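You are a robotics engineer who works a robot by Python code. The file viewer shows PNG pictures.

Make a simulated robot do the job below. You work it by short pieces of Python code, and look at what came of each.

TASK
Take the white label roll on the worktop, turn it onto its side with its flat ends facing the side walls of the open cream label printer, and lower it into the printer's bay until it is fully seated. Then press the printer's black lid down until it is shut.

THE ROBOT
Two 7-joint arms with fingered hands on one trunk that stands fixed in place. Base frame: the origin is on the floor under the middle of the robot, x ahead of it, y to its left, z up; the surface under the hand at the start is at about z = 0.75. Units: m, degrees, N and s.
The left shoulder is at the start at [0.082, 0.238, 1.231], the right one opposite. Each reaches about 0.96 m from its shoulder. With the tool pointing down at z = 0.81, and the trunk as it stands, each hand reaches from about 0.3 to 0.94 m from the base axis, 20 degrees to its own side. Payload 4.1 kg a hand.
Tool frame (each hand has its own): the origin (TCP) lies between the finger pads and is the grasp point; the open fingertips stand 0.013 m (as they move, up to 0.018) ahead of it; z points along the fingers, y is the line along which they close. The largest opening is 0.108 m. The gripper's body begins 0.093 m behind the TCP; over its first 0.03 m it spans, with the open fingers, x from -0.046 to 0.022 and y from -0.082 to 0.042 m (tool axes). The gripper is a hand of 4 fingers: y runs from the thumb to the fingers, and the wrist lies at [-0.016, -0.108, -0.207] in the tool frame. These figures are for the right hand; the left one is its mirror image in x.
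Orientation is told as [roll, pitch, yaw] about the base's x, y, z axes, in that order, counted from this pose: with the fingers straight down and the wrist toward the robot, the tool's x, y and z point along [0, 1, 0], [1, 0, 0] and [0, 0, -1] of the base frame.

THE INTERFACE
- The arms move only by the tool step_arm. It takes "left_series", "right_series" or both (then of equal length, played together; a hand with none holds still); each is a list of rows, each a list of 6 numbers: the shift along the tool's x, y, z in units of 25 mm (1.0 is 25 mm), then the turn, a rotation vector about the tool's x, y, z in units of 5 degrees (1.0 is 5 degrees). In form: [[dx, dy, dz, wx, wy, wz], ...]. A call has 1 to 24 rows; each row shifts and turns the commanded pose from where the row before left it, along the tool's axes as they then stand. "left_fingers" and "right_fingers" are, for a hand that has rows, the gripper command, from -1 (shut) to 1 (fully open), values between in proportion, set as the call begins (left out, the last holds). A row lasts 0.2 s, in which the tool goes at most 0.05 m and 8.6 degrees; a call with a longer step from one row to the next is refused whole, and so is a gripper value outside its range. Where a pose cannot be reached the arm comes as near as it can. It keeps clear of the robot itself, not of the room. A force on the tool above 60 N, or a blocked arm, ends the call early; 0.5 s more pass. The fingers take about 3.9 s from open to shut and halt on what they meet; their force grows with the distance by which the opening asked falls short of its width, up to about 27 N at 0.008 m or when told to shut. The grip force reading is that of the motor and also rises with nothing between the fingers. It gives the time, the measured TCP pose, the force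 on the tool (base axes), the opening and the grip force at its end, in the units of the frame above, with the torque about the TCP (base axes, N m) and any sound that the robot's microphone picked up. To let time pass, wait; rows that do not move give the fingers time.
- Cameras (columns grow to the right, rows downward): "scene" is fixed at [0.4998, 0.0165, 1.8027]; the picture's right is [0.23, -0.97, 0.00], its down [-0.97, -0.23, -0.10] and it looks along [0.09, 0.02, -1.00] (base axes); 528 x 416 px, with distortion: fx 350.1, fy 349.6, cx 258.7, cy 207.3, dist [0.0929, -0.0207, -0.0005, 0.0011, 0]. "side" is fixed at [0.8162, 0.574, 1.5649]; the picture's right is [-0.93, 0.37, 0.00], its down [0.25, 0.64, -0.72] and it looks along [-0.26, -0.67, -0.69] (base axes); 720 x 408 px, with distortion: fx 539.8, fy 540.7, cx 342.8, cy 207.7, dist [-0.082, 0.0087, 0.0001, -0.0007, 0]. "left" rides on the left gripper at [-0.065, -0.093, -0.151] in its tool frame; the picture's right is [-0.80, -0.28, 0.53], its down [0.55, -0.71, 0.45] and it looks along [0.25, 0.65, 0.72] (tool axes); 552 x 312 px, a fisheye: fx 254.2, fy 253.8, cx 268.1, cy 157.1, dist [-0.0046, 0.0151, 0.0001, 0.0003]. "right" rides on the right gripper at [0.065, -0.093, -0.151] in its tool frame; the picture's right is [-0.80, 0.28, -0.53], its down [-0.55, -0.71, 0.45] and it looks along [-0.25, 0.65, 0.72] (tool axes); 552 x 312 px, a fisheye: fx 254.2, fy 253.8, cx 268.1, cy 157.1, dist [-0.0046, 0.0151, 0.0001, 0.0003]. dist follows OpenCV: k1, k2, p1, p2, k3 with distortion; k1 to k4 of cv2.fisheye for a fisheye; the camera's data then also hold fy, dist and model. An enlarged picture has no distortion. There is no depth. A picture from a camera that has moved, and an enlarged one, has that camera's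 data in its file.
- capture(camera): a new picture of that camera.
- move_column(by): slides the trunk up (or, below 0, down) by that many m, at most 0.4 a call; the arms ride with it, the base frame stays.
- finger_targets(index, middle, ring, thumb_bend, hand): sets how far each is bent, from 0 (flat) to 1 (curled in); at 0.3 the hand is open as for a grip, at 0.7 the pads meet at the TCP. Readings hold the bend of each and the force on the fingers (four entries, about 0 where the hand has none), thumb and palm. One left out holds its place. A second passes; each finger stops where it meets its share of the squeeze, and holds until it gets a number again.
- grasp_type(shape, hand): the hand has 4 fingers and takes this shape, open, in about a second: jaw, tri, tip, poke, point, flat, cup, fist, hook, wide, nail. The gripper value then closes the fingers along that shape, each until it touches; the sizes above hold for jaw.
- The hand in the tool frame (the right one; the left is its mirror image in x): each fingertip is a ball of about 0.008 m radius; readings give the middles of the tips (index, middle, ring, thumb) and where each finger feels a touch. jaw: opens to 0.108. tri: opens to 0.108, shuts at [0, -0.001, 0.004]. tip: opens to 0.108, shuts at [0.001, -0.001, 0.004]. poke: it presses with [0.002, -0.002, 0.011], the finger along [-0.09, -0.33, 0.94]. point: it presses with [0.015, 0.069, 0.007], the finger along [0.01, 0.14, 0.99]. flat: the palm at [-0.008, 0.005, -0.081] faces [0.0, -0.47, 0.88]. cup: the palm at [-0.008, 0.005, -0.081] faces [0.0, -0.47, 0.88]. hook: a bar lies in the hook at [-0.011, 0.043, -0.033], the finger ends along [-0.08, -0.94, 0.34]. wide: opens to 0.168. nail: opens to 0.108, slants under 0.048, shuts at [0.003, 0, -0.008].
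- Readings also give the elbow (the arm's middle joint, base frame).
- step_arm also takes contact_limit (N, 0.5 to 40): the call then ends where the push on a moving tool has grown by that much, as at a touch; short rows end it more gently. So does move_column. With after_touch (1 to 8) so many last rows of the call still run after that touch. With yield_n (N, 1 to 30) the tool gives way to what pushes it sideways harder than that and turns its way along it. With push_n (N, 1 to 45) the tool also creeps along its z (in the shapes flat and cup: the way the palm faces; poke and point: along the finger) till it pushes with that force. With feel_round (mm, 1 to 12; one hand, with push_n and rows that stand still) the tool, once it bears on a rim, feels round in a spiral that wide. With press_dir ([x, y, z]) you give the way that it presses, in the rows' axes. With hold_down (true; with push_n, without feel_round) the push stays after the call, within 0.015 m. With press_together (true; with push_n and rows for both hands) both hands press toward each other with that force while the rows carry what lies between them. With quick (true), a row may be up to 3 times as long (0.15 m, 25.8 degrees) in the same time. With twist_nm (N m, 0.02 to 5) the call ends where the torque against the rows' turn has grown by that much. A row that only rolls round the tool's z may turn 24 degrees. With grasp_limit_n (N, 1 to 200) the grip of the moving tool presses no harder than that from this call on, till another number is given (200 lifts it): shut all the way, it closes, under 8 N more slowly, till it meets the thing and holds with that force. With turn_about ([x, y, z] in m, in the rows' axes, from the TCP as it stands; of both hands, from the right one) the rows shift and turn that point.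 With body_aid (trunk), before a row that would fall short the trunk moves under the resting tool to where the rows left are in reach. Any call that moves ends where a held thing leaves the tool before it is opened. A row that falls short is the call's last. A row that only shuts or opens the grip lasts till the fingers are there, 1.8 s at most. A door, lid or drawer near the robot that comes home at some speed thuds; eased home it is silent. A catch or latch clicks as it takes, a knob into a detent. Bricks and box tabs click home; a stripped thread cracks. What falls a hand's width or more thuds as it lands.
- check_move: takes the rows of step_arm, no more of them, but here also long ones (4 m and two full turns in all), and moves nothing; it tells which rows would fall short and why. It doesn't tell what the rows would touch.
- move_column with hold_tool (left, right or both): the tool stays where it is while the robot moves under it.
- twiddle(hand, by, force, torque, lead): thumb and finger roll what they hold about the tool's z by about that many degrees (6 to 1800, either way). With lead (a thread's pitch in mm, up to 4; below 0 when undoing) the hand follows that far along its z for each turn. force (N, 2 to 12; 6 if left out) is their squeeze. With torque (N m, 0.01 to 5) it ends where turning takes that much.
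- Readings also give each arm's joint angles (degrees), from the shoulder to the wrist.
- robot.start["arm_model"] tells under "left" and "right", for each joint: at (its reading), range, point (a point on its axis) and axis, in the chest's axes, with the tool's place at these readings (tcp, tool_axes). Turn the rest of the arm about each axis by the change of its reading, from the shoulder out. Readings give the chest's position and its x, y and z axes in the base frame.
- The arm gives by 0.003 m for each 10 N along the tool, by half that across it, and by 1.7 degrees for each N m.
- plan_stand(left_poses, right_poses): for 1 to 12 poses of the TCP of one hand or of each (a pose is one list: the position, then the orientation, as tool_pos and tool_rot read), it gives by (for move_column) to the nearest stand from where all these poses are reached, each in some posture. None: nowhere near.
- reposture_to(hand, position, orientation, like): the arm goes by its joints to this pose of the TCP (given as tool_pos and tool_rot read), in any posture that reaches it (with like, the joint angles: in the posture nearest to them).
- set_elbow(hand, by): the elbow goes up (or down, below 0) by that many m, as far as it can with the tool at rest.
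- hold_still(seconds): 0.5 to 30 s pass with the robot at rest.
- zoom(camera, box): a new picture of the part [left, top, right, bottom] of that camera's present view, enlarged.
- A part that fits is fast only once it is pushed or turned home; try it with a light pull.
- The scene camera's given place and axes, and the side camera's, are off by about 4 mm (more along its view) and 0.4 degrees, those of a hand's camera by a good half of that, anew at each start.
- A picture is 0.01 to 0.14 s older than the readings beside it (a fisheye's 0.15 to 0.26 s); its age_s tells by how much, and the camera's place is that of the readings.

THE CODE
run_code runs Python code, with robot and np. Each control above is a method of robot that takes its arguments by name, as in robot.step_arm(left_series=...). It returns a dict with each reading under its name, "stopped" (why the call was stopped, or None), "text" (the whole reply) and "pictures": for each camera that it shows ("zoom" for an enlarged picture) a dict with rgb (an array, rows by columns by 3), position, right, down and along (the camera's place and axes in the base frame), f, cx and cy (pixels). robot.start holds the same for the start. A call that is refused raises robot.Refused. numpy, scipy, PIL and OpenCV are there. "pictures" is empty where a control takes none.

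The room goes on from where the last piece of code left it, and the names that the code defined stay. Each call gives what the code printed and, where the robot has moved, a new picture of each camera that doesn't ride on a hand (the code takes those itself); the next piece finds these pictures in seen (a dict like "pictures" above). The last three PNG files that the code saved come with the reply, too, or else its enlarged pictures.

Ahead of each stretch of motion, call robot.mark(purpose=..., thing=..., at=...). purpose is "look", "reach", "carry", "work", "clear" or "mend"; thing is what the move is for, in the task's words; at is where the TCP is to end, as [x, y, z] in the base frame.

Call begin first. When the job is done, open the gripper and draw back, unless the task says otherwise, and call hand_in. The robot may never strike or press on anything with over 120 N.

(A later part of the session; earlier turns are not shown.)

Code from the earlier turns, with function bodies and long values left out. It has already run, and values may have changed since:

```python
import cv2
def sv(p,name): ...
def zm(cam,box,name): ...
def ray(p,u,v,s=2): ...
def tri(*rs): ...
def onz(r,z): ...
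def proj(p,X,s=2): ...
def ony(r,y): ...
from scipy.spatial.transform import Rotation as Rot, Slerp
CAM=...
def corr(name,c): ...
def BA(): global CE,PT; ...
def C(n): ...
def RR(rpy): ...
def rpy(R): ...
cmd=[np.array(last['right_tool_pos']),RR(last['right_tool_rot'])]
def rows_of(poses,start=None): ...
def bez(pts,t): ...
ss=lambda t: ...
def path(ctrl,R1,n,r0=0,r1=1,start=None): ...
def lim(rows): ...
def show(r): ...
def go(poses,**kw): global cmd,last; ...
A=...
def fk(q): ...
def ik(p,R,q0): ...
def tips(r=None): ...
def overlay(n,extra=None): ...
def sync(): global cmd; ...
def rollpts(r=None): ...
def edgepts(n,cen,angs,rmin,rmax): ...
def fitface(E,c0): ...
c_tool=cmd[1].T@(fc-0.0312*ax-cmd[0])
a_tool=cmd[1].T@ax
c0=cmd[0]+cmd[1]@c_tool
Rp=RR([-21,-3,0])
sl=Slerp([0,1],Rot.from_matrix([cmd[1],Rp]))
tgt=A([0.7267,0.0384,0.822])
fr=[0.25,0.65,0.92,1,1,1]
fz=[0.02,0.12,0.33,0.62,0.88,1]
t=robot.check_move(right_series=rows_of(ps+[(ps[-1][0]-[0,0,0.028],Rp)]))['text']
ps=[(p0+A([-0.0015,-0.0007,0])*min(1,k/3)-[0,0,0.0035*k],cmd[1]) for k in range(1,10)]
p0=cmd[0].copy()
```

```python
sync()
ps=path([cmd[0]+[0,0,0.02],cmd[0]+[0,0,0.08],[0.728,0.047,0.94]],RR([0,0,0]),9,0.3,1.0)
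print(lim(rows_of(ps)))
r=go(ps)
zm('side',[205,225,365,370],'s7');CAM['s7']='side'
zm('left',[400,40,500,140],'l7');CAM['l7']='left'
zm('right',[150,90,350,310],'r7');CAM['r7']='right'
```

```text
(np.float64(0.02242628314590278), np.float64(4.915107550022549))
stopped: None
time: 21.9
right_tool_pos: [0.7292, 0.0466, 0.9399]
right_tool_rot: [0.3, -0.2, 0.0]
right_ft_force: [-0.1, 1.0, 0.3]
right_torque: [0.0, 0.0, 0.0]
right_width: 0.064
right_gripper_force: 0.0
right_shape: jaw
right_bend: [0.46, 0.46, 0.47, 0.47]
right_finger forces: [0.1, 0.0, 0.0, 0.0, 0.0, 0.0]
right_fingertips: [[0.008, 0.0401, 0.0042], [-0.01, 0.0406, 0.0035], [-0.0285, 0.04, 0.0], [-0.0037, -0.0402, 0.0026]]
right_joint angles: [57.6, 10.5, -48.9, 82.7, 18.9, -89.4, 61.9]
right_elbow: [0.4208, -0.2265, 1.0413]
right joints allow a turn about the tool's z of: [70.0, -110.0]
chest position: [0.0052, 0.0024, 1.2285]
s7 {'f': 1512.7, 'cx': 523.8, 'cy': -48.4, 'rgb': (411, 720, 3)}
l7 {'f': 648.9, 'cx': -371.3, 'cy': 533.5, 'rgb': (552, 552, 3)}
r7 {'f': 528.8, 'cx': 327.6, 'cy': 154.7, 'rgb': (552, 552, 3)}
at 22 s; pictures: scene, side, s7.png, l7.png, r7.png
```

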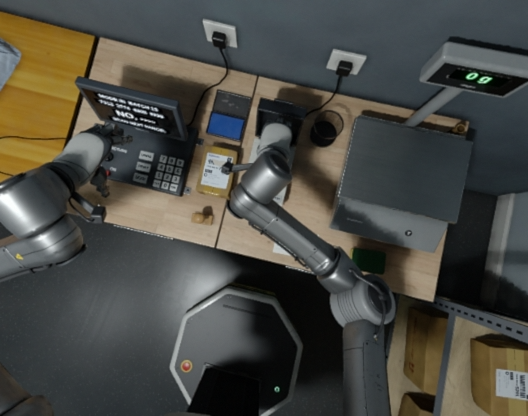

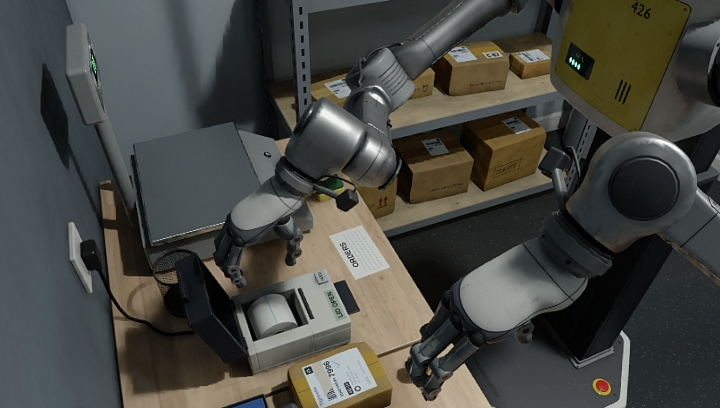

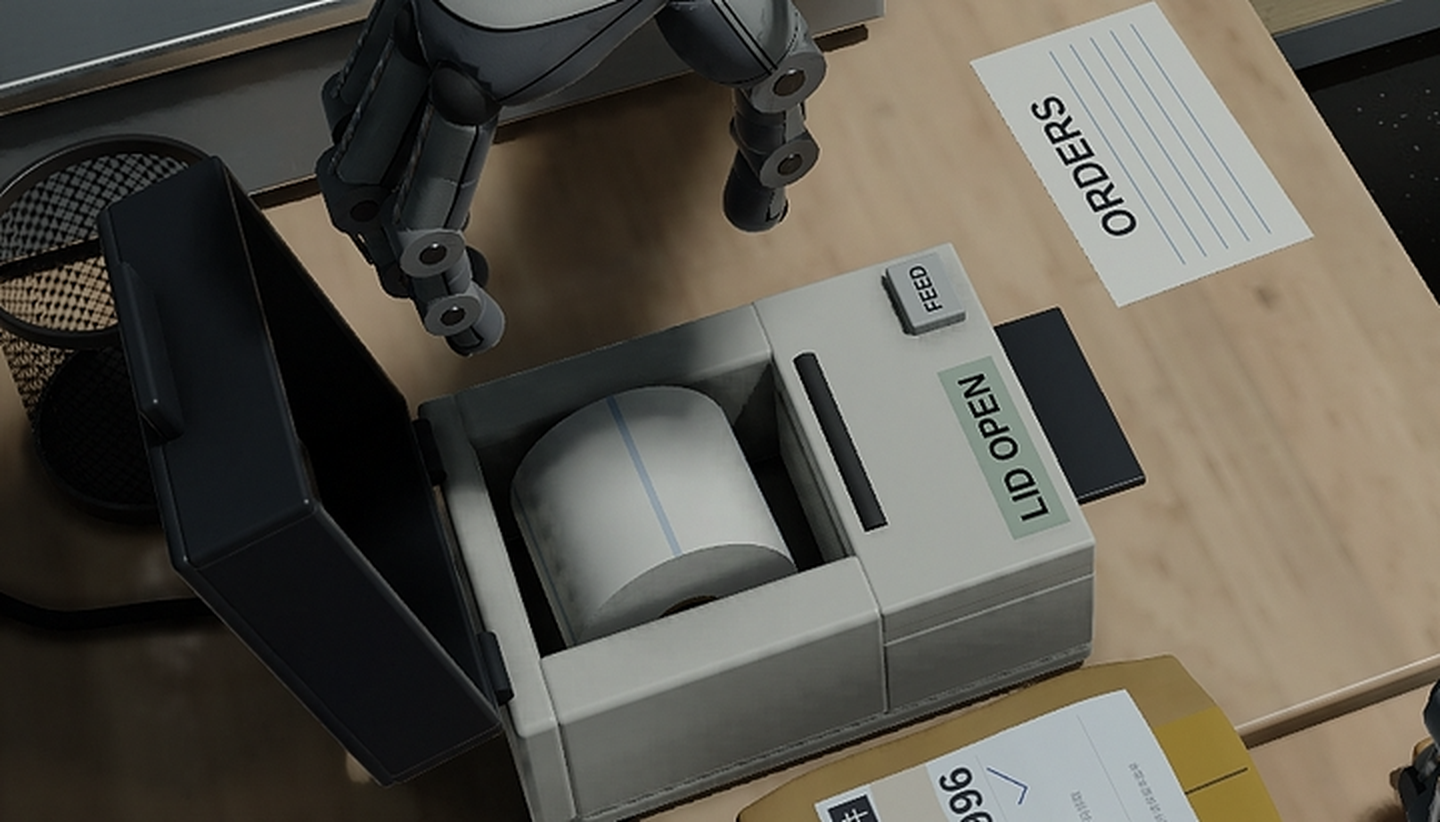

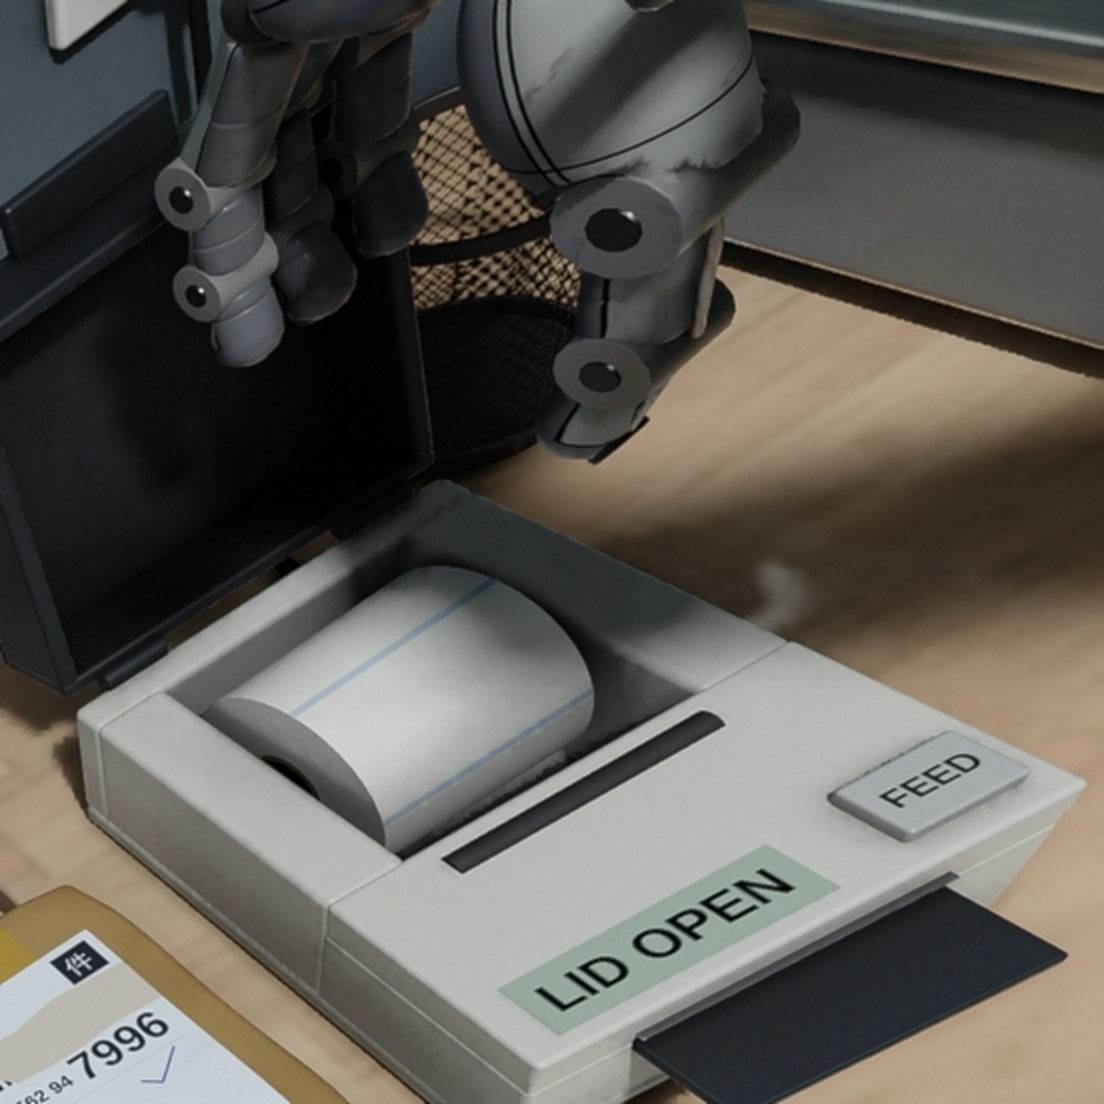

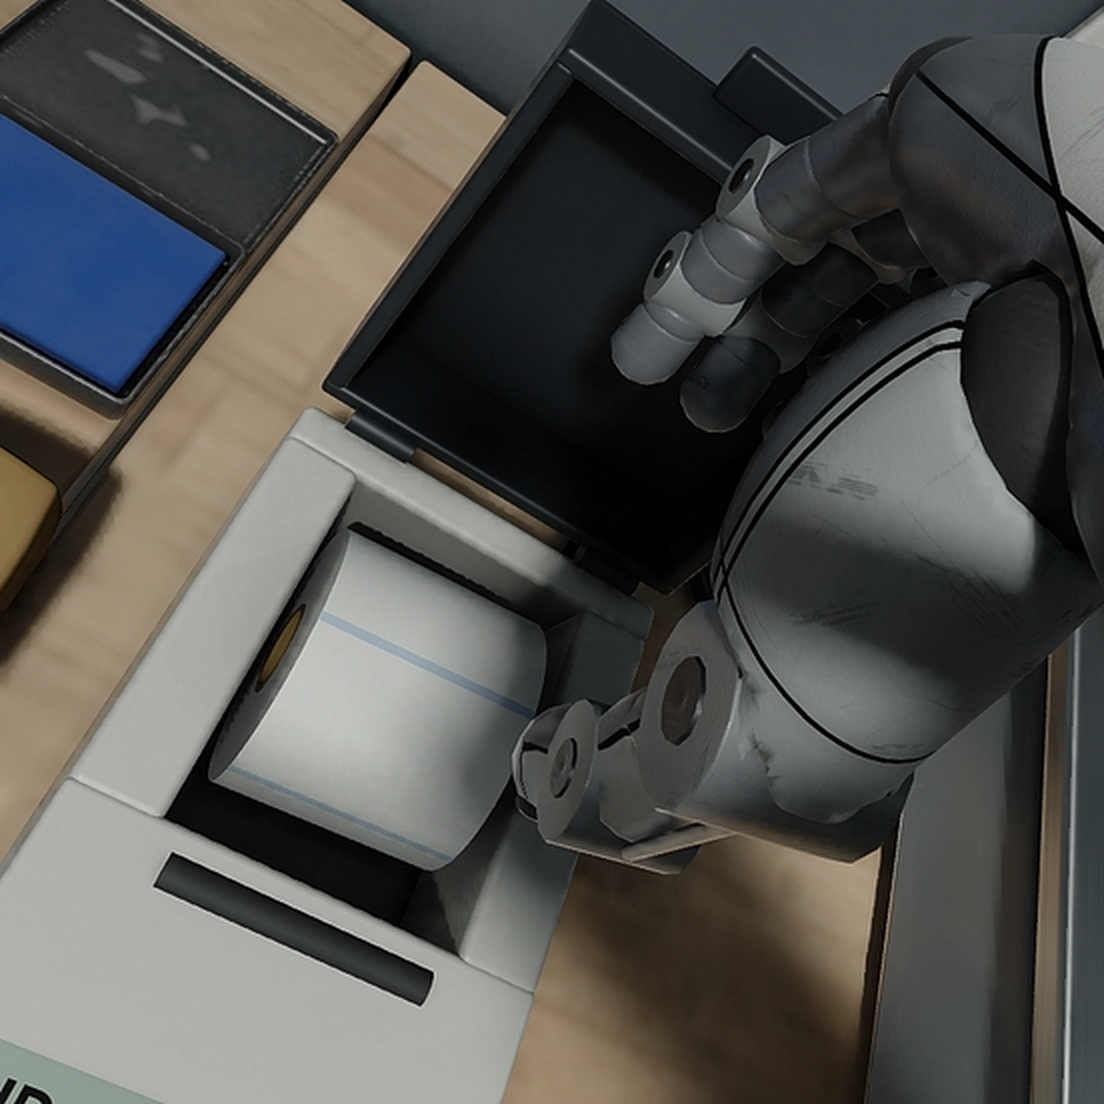

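```python
sync()
H=A([0.7865,0.8155])
def lidpt(t,u,w):
    t=np.radians(t); return H+u*A([-np.cos(t),np.sin(t)])+w*A([np.sin(t),np.cos(t)])
poly=A([lidpt(104.5,*q) for q in [(0,0.002),(0.131,0.002),(0.131,0.025),(0.15,0.025),(0.15,0.036),(0.132,0.036),(0.132,0.039),(0,0.039)]],np.float32)
ps=path([[0.74,0.047,0.99],[0.83,0.047,1.02],[0.85,0.047,0.985],[0.829,0.047,0.918]],RR([0,0,0]),11)
cl=[]
for p,R in ps:
    d=[-cv2.pointPolygonTest(poly*1000,((p[0]+o)*1000,(p[2]-0.004)*1000),True)-rad for o,rad in((0.04,8),(-0.04,10))]; cl.append(d); print(p.round(3),np.round(d,1))
t=robot.check_move(right_series=rows_of(ps))['text'];print(t,lim(rows_of(ps)))
if t.startswith('every') and np.min(cl)>6:
    robot.mark(purpose='reach',thing="printer's black lid",at=[0.829,0.047,0.918])
    r=go(ps)
    zm('side',[150,205,365,380],'s8');CAM['s8']='side'
    overlay('s8',A([[x,0.0995,z] for x,z in poly]))
```

```text
[0.73  0.047 0.944] [ 40.8 116.3]
[0.736 0.047 0.956] [ 38.2 113.7]
[0.749 0.047 0.971] [ 32.8 104.6]
[0.77  0.047 0.985] [32.7 89. ]
[0.795 0.047 0.992] [28.4 71.2]
[0.816 0.047 0.99 ] [24.5 53.1]
[0.83  0.047 0.978] [17.3 34.8]
[0.836 0.047 0.96 ] [ 9.2 19.2]
[0.834 0.047 0.94 ] [ 9.2 14.5]
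[0.831 0.047 0.924] [ 8.4 14. ]
[0.829 0.047 0.918] [ 8.2 14.2]
every row is in reach
right fingertips at the last pose, as now bent (base frame): [[0.866, 0.055, 0.915], [0.866, 0.037, 0.915], [0.866, 0.019, 0.919], [0.786, 0.043, 0.916]] (np.float64(0.02532939056762139), np.float64(0.049031145866280476))
stopped: None
time: 25.1
right_tool_pos: [0.8269, 0.0462, 0.9194]
right_tool_rot: [-0.5, 0.0, -0.1]
right_ft_force: [0.0, -0.6, -0.3]
right_torque: [0.0, 0.02, 0.02]
right_width: 0.064
right_gripper_force: 0.0
right_shape: jaw
right_bend: [0.46, 0.46, 0.47, 0.47]
right_finger forces: [0.0, 0.1, 0.0, 0.0, 0.1, 0.0]
right_fingertips: [[0.008, 0.0401, 0.0042], [-0.01, 0.0406, 0.0035], [-0.0285, 0.04, 0.0], [-0.0037, -0.0402, 0.0026]]
right_joint angles: [68.1, 5.1, -50.1, 51.3, 25.0, -70.3, 54.8]
right_elbow: [0.4387, -0.1726, 1.095]
right joints allow a turn about the tool's z of: [30.0, -60.0]
chest position: [0.0064, 0.0021, 1.2282]
s8 {'f': 1247.9, 'cx': 561.0, 'cy': 6.1, 'rgb': (411, 720, 3)}
at 25 s; pictures: scene, side, s8.png
```

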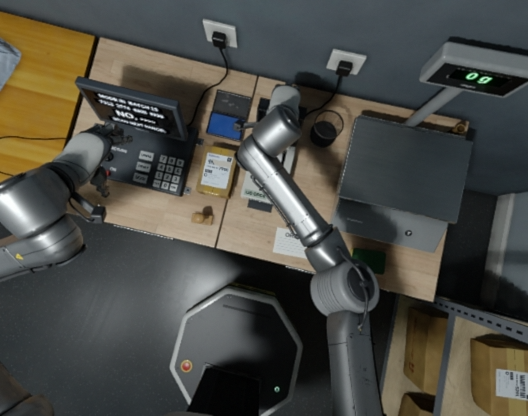

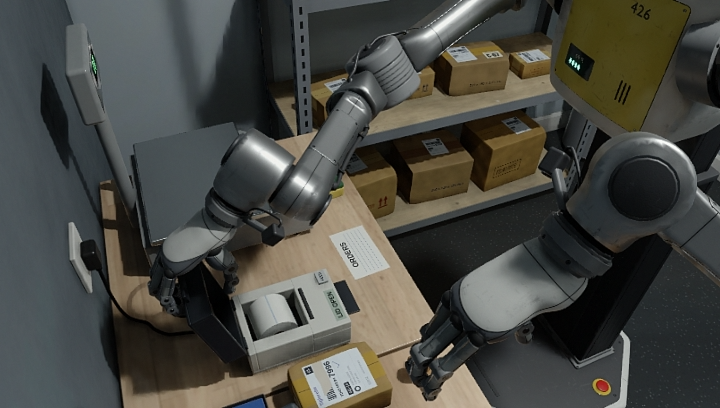

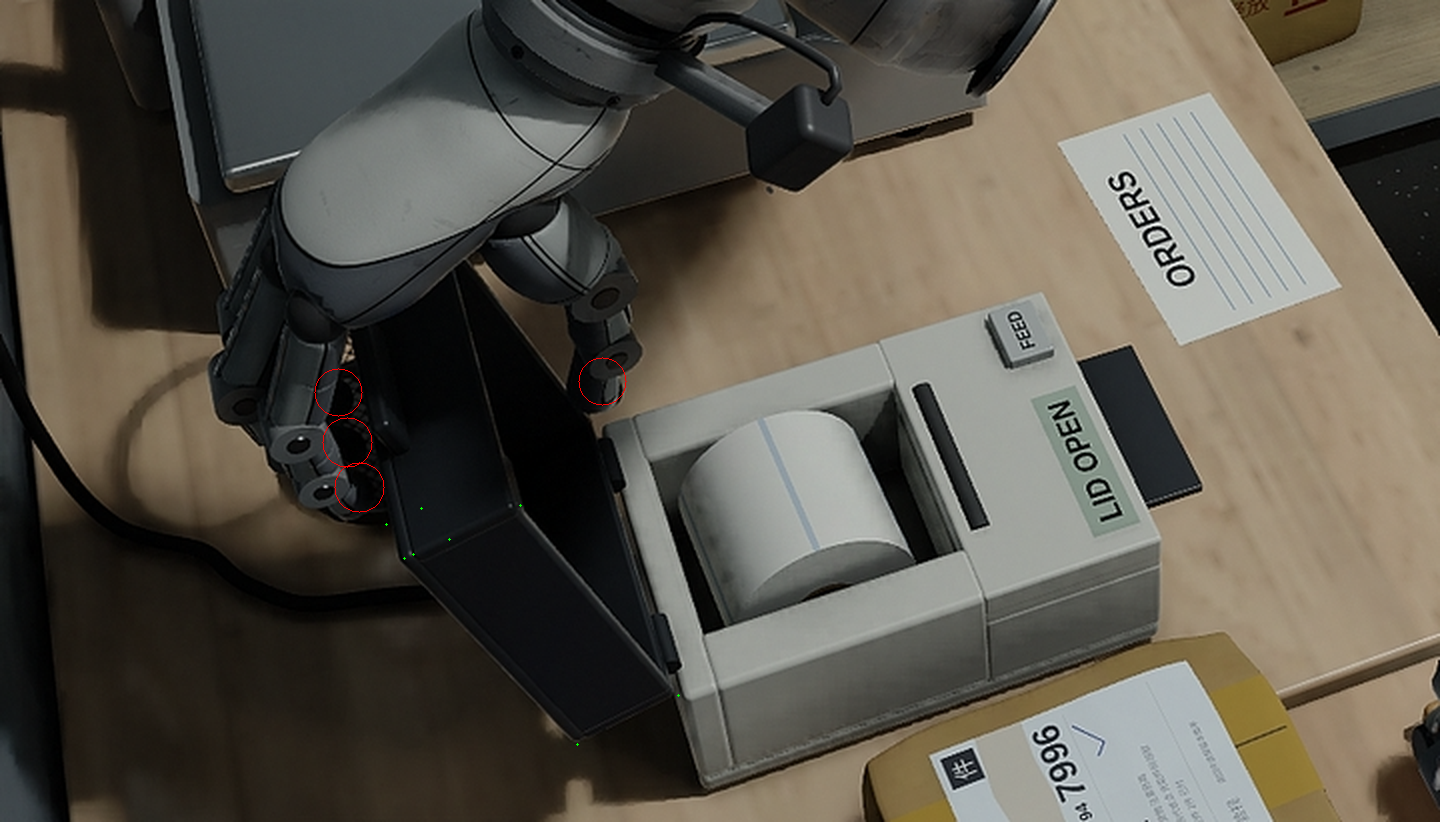

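```python
sync()
tipt=A([0,0.0403,0.004])
def arcpose(t,u=0.111,w=0.047):
    R=RR([0,-10*np.clip((90-t)/75,0,1),0]); x,z=lidpt(t,u,w); return (A([x,0.045,z])-R@tipt,R)
robot.mark(purpose='work',thing="printer's black lid",at=[float(v) for v in arcpose(0)[0]])
ts=[107,104,100,95,89,83,77,71,65,59,54,50]
ps=[arcpose(t) for t in ts]; print(ps[0][0],lim(rows_of(ps)))
r=go(ps)
zm('side',[150,205,365,380],'s9');CAM['s9']='side'
def lidpoly(t): return A([[x,0.0995,z] for x,z in [lidpt(t,*q) for q in [(0,0.002),(0.131,0.002),(0.132,0.039),(0,0.039)]]])
overlay('s9',lidpoly(50))
```

```text
[0.8236 0.045  0.9119] (np.float64(0.012698384266622165), np.float64(0.8000000000000008))
stopped: None
time: 28.7
right_tool_pos: [0.709, 0.0456, 0.9318]
right_tool_rot: [0.2, -5.1, -0.1]
right_ft_force: [-0.1, -0.2, -0.3]
right_torque: [0.01, -0.02, -0.01]
right_width: 0.0641
right_gripper_force: 0.2
right_shape: jaw
right_bend: [0.46, 0.46, 0.46, 0.47]
right_finger forces: [0.1, 0.0, 0.0, 0.0, 0.0, 0.1]
right_fingertips: [[0.008, 0.0401, 0.0042], [-0.01, 0.0406, 0.0035], [-0.0266, 0.0404, 0.0013], [-0.0037, -0.0402, 0.0026]]
right_joint angles: [53.5, 11.7, -51.4, 89.1, 12.2, -89.4, 64.9]
right_elbow: [0.4053, -0.2383, 1.0171]
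right joints allow a turn about the tool's z of: [70.0, -130.0]
chest position: [0.0059, 0.0019, 1.2286]
s9 {'f': 1247.9, 'cx': 561.0, 'cy': 6.1, 'rgb': (411, 720, 3)}
at 29 s; pictures: scene, side, s9.png
```

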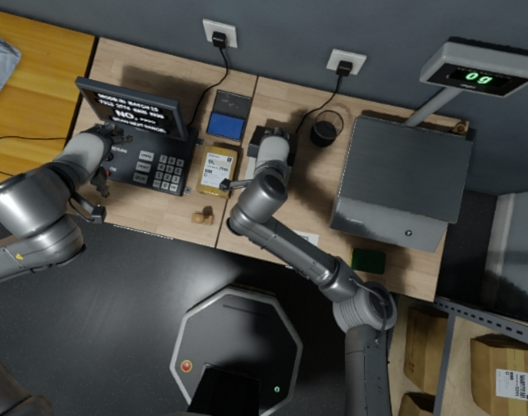

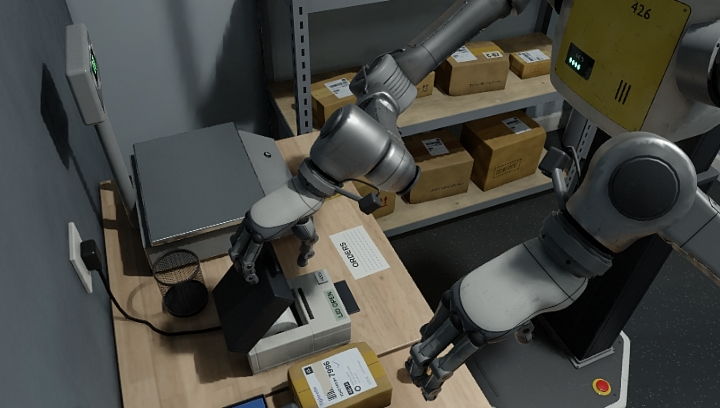

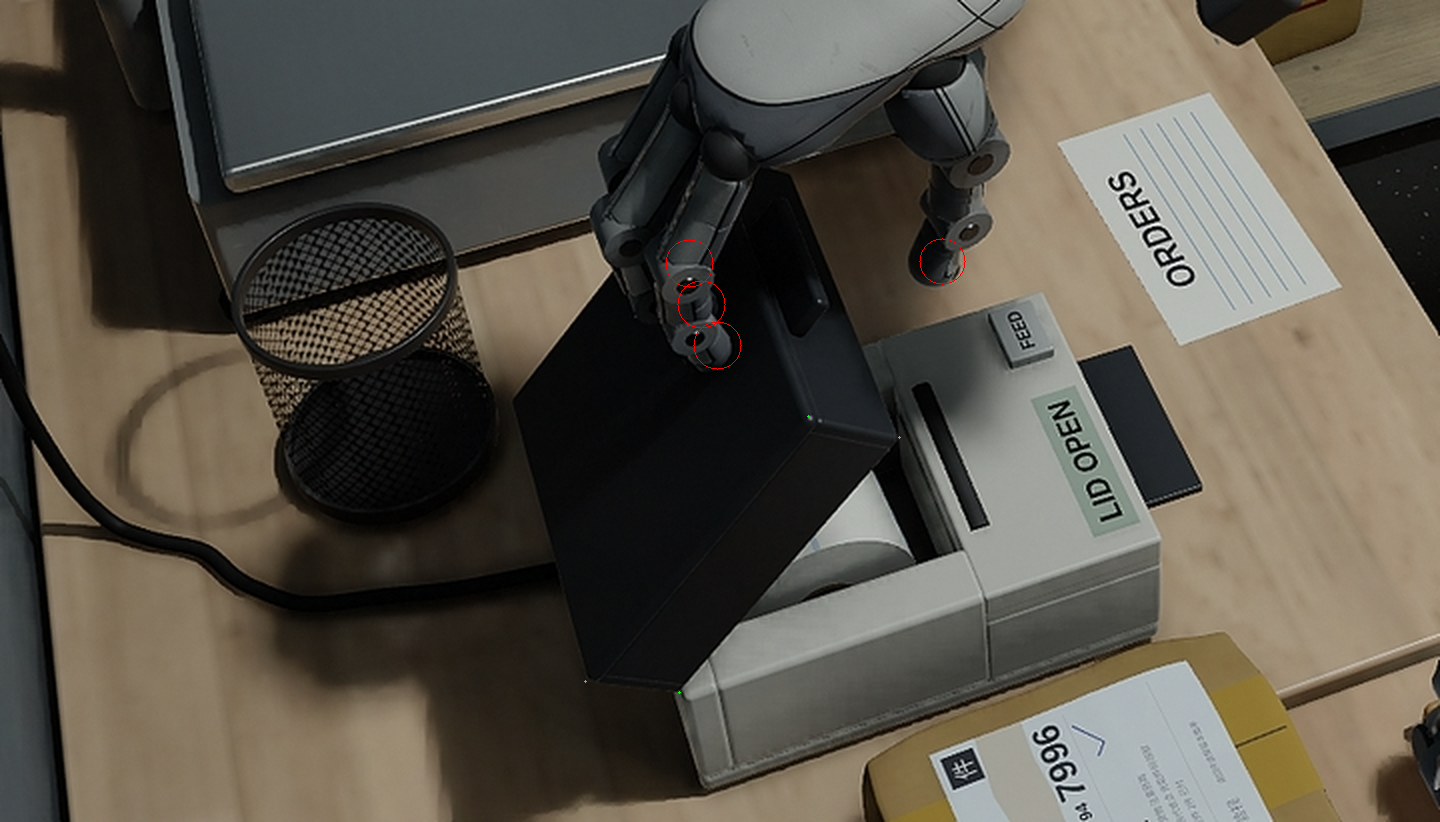

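```python
sync()
r=go([arcpose(t) for t in [46,40,34,28,22,17,13,10]])
if not r['stopped'] and np.linalg.norm(r['right_ft_force'])<10:
    r=go([arcpose(t) for t in [8,6,4.5,3,2,1,0,-1,-2,-3,-4]],contact_limit=12)
zm('side',[200,240,365,380],'s10');CAM['s10']='side'
overlay('s10',lidpoly(0))
zm('right',[130,110,350,312],'r10');CAM['r10']='right'
print(tips())
```

```text
stopped: None
time: 30.7
right_tool_pos: [0.6465, 0.0437, 0.8793]
right_tool_rot: [0.0, -10.4, 0.1]
right_ft_force: [-0.4, 1.0, 0.4]
right_torque: [-0.01, 0.0, 0.01]
right_width: 0.0641
right_gripper_force: 0.0
right_shape: jaw
right_bend: [0.46, 0.46, 0.46, 0.47]
right_finger forces: [0.0, 0.1, 0.1, 0.1, 0.0, 0.1]
right_fingertips: [[0.008, 0.0401, 0.0042], [-0.01, 0.0406, 0.0035], [-0.0266, 0.0404, 0.0013], [-0.0037, -0.0402, 0.0026]]
right_joint angles: [43.6, 13.2, -59.0, 98.3, -0.5, -89.0, 71.1]
right_elbow: [0.3603, -0.2641, 0.965]
right joints allow a turn about the tool's z of: [60.0, -250.0]
chest position: [0.0043, 0.0023, 1.227]
heard: click
stopped: stopped in row 11 (right hand): the force on the tool changed by as much as was asked; the commanded pose now lies on the row's line, as far along as the tool got
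time: 33.4
right_tool_pos: [0.6372, 0.0457, 0.8617]
right_tool_rot: [0.0, -11.1, 0.1]
right_ft_force: [0.3, 0.7, 4.0]
right_torque: [-0.03, -0.22, 0.03]
right_width: 0.0635
right_gripper_force: 0.1
right_shape: jaw
right_bend: [0.46, 0.46, 0.46, 0.47]
right_finger forces: [0.1, 4.3, 0.0, 0.0, 0.1, 0.1]
right_fingertips: [[0.008, 0.0401, 0.0042], [-0.0105, 0.0383, 0.0044], [-0.0266, 0.0404, 0.0013], [-0.0037, -0.0402, 0.0026]]
right_touch: [-, [-0.0105, 0.0386, 0.0129], -, -]
right_joint angles: [41.5, 13.0, -60.3, 98.1, -3.3, -87.8, 72.0]
right_elbow: [0.3488, -0.2631, 0.9529]
right joints allow a turn about the tool's z of: [60.0, -250.0]
chest position: [0.0039, 0.0022, 1.227]
stopped in row 11 (right hand): the force on the tool changed by as much as was asked; the commanded pose now lies on the row's line, as far along as the tool got
s10 {'f': 1562.5, 'cx': 536.9, 'cy': -93.4, 'rgb': (411, 720, 3)}
r10 {'f': 506.9, 'cx': 356.7, 'cy': 128.3, 'rgb': (552, 552, 3)}
[[0.6773 0.0538 0.8653]
 [0.6756 0.0353 0.8648]
 [0.6771 0.0192 0.8682]
 [0.5983 0.0419 0.8514]]
at 33 s; pictures: scene, side, s10.png, r10.png
```

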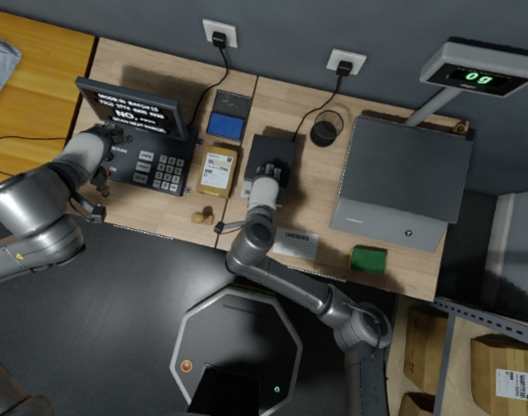

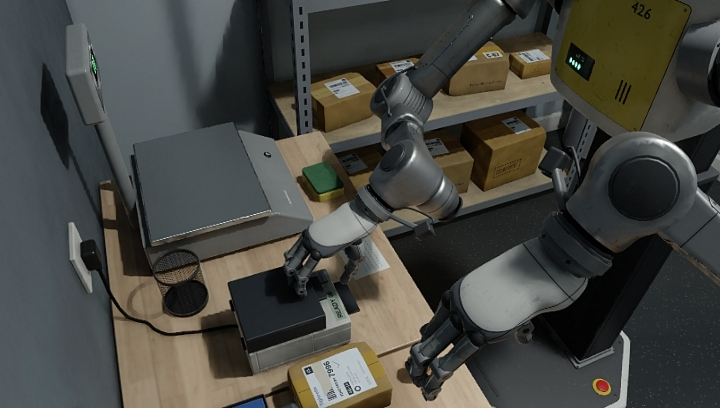

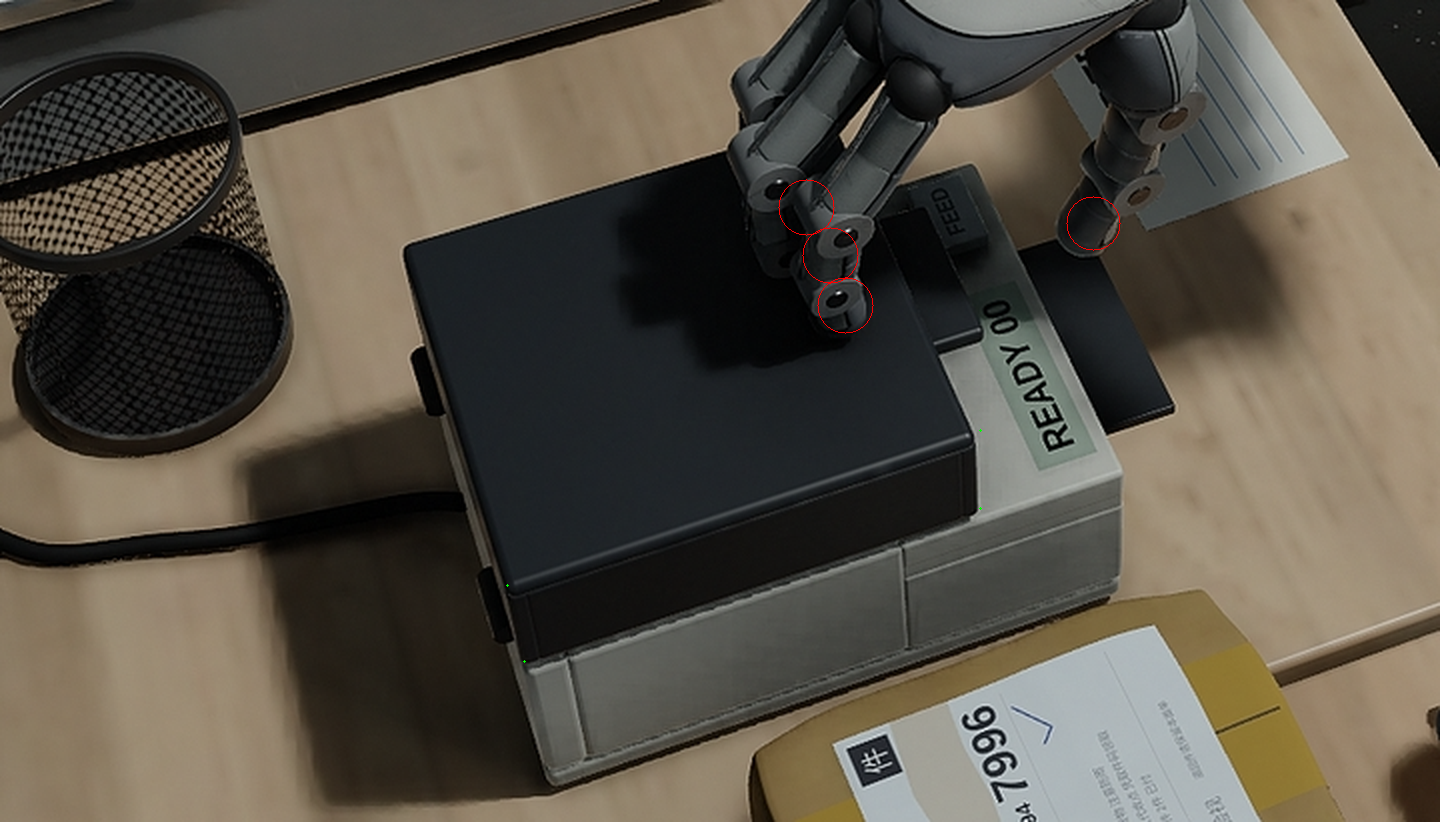

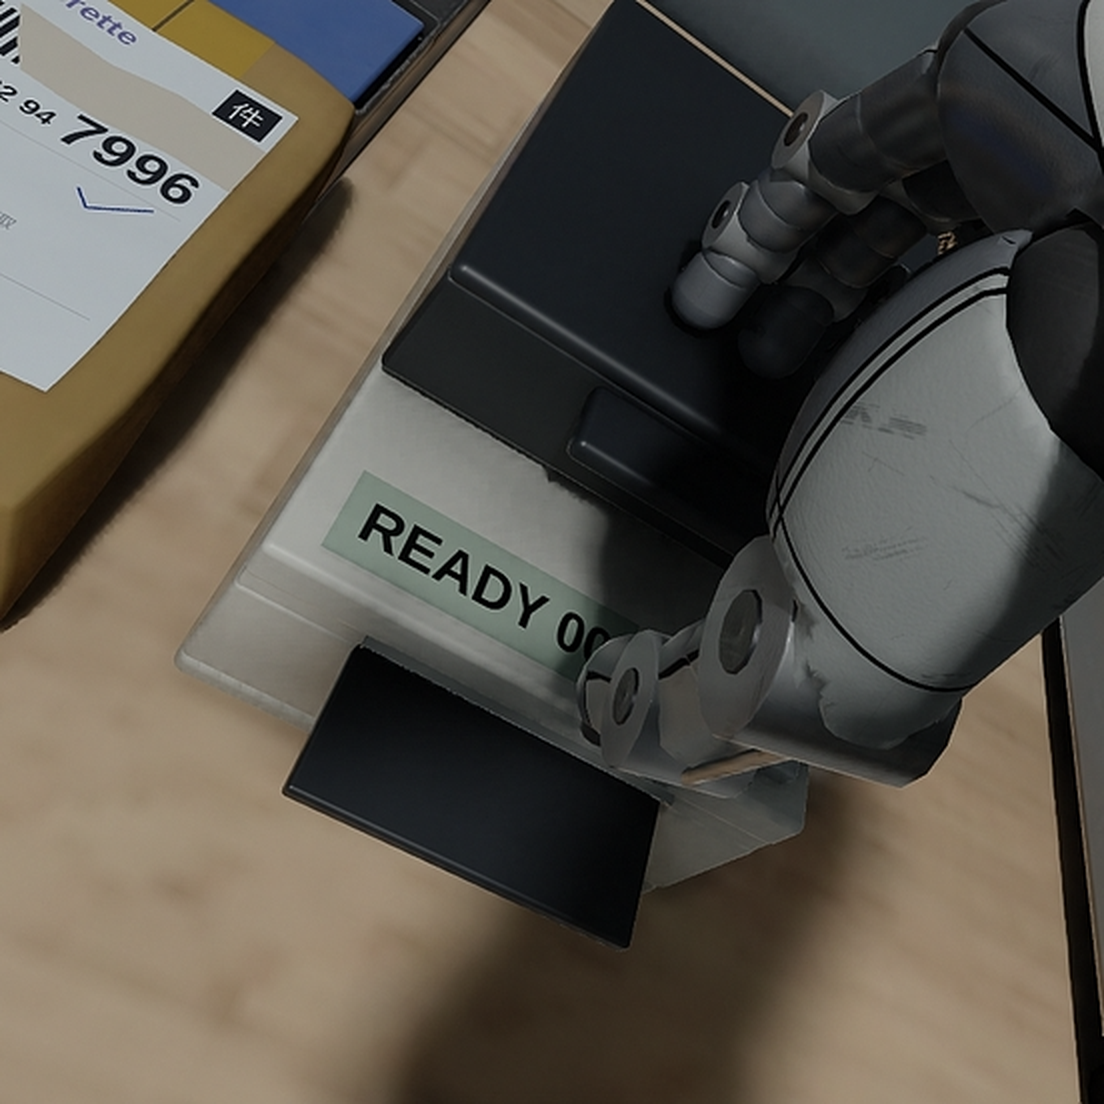

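```python
sync()
robot.mark(purpose='clear',thing="printer's black lid",at=[0.58,-0.08,1.02])
ps=path([cmd[0]+[0,0,0.10],[0.58,-0.08,1.02]],RR([0,-5,0]),8)
print(lim(rows_of(ps)))
r=go(ps,right_fingers=1)
zm('side',[200,240,365,380],'s11')
zm('scene',[180,85,400,280],'t11')
```

```text
(np.float64(0.040810694921512104), np.float64(1.1200722094183966))
stopped: None
time: 35.5
right_tool_pos: [0.5837, -0.0813, 1.02]
right_tool_rot: [0.0, -4.3, 0.1]
right_ft_force: [0.1, -1.0, -0.7]
right_torque: [0.02, 0.0, 0.0]
right_width: 0.1077
right_gripper_force: 0.0
right_shape: jaw
right_bend: [0.31, 0.3, 0.3, 0.3]
right_finger forces: [0.0, 0.0, 0.0, 0.1, 0.0, 0.0]
right_fingertips: [[0.0087, 0.059, 0.0036], [-0.0093, 0.0601, 0.0044], [-0.028, 0.0621, 0.0], [-0.0066, -0.0613, 0.0028]]
right_joint angles: [43.6, 23.1, -39.9, 127.8, 16.5, -115.2, 60.1]
right_elbow: [0.366, -0.3318, 0.9913]
right joints allow a turn about the tool's z of: [0.0, -260.0]
chest position: [0.0044, 0.0019, 1.2269]
s11 {'f': 1562.5, 'cx': 536.9, 'cy': -93.4, 'rgb': (411, 720, 3)}
t11 {'f': 757.4, 'cx': 198.2, 'cy': 261.6, 'rgb': (419, 528, 3)}
at 35 s; pictures: scene, side, s11.png, t11.png
```

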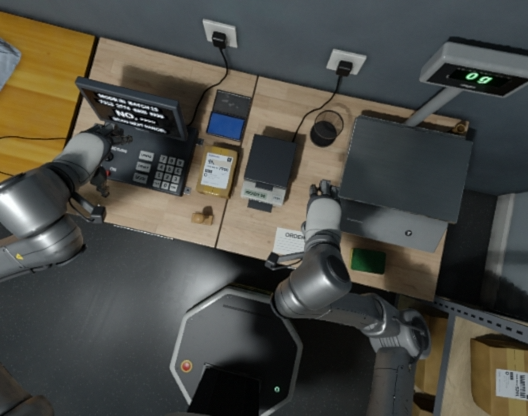

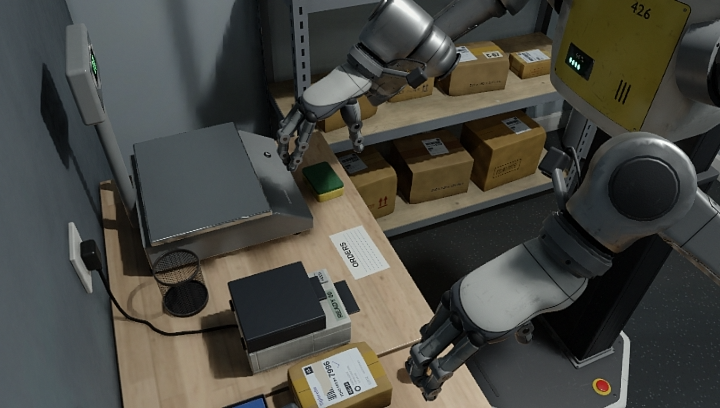

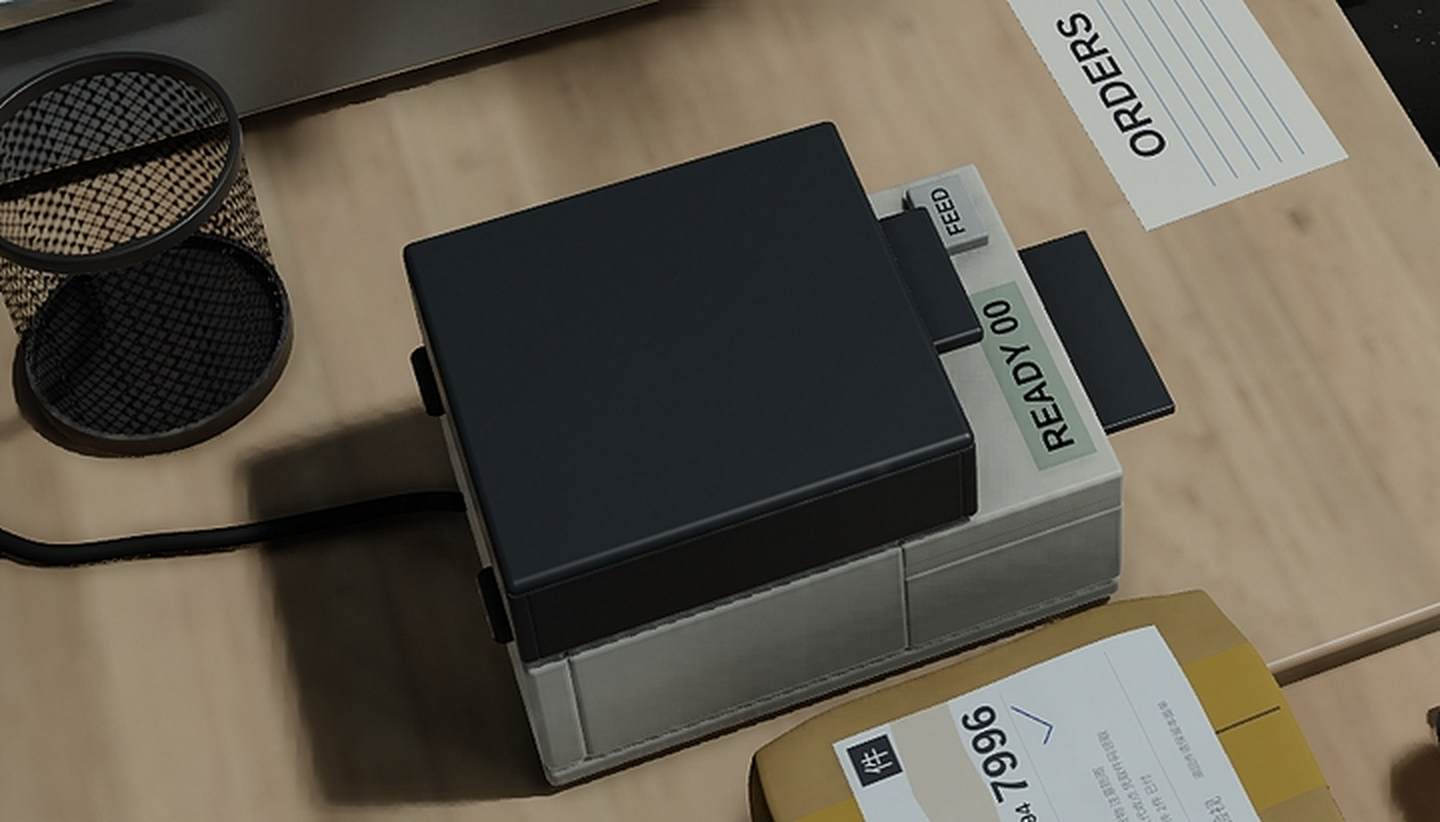

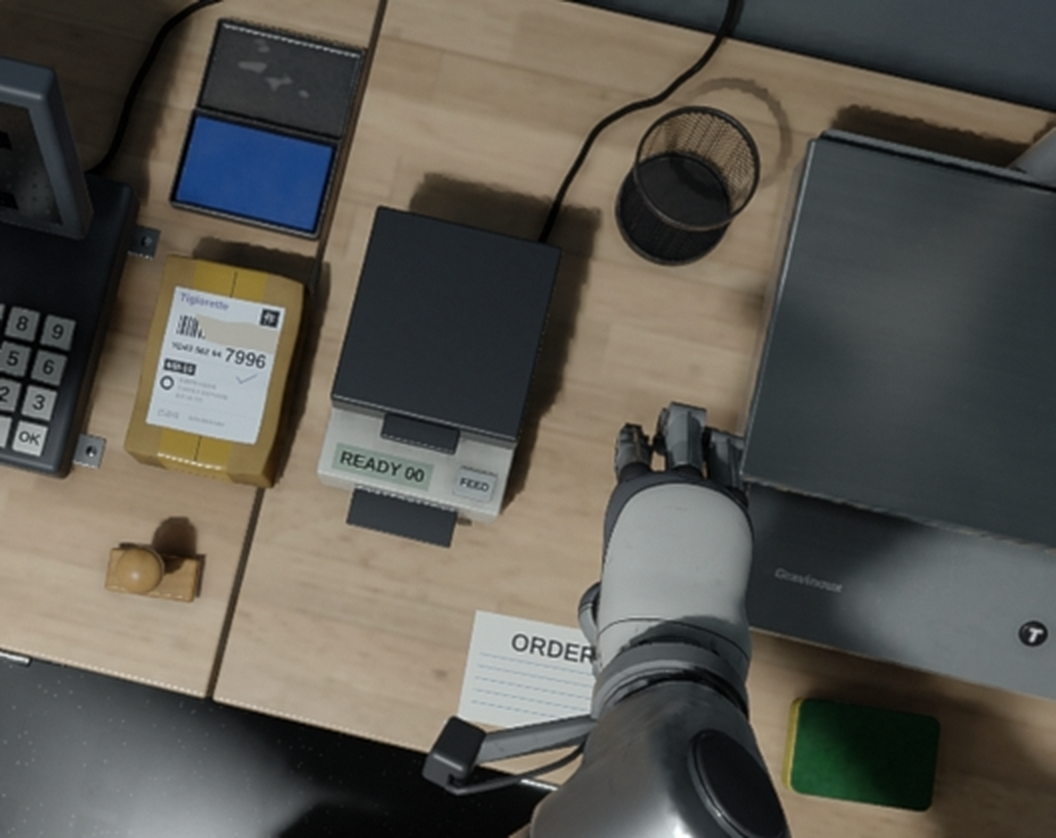

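Request:
hand_in()

```text
Handed in.
```

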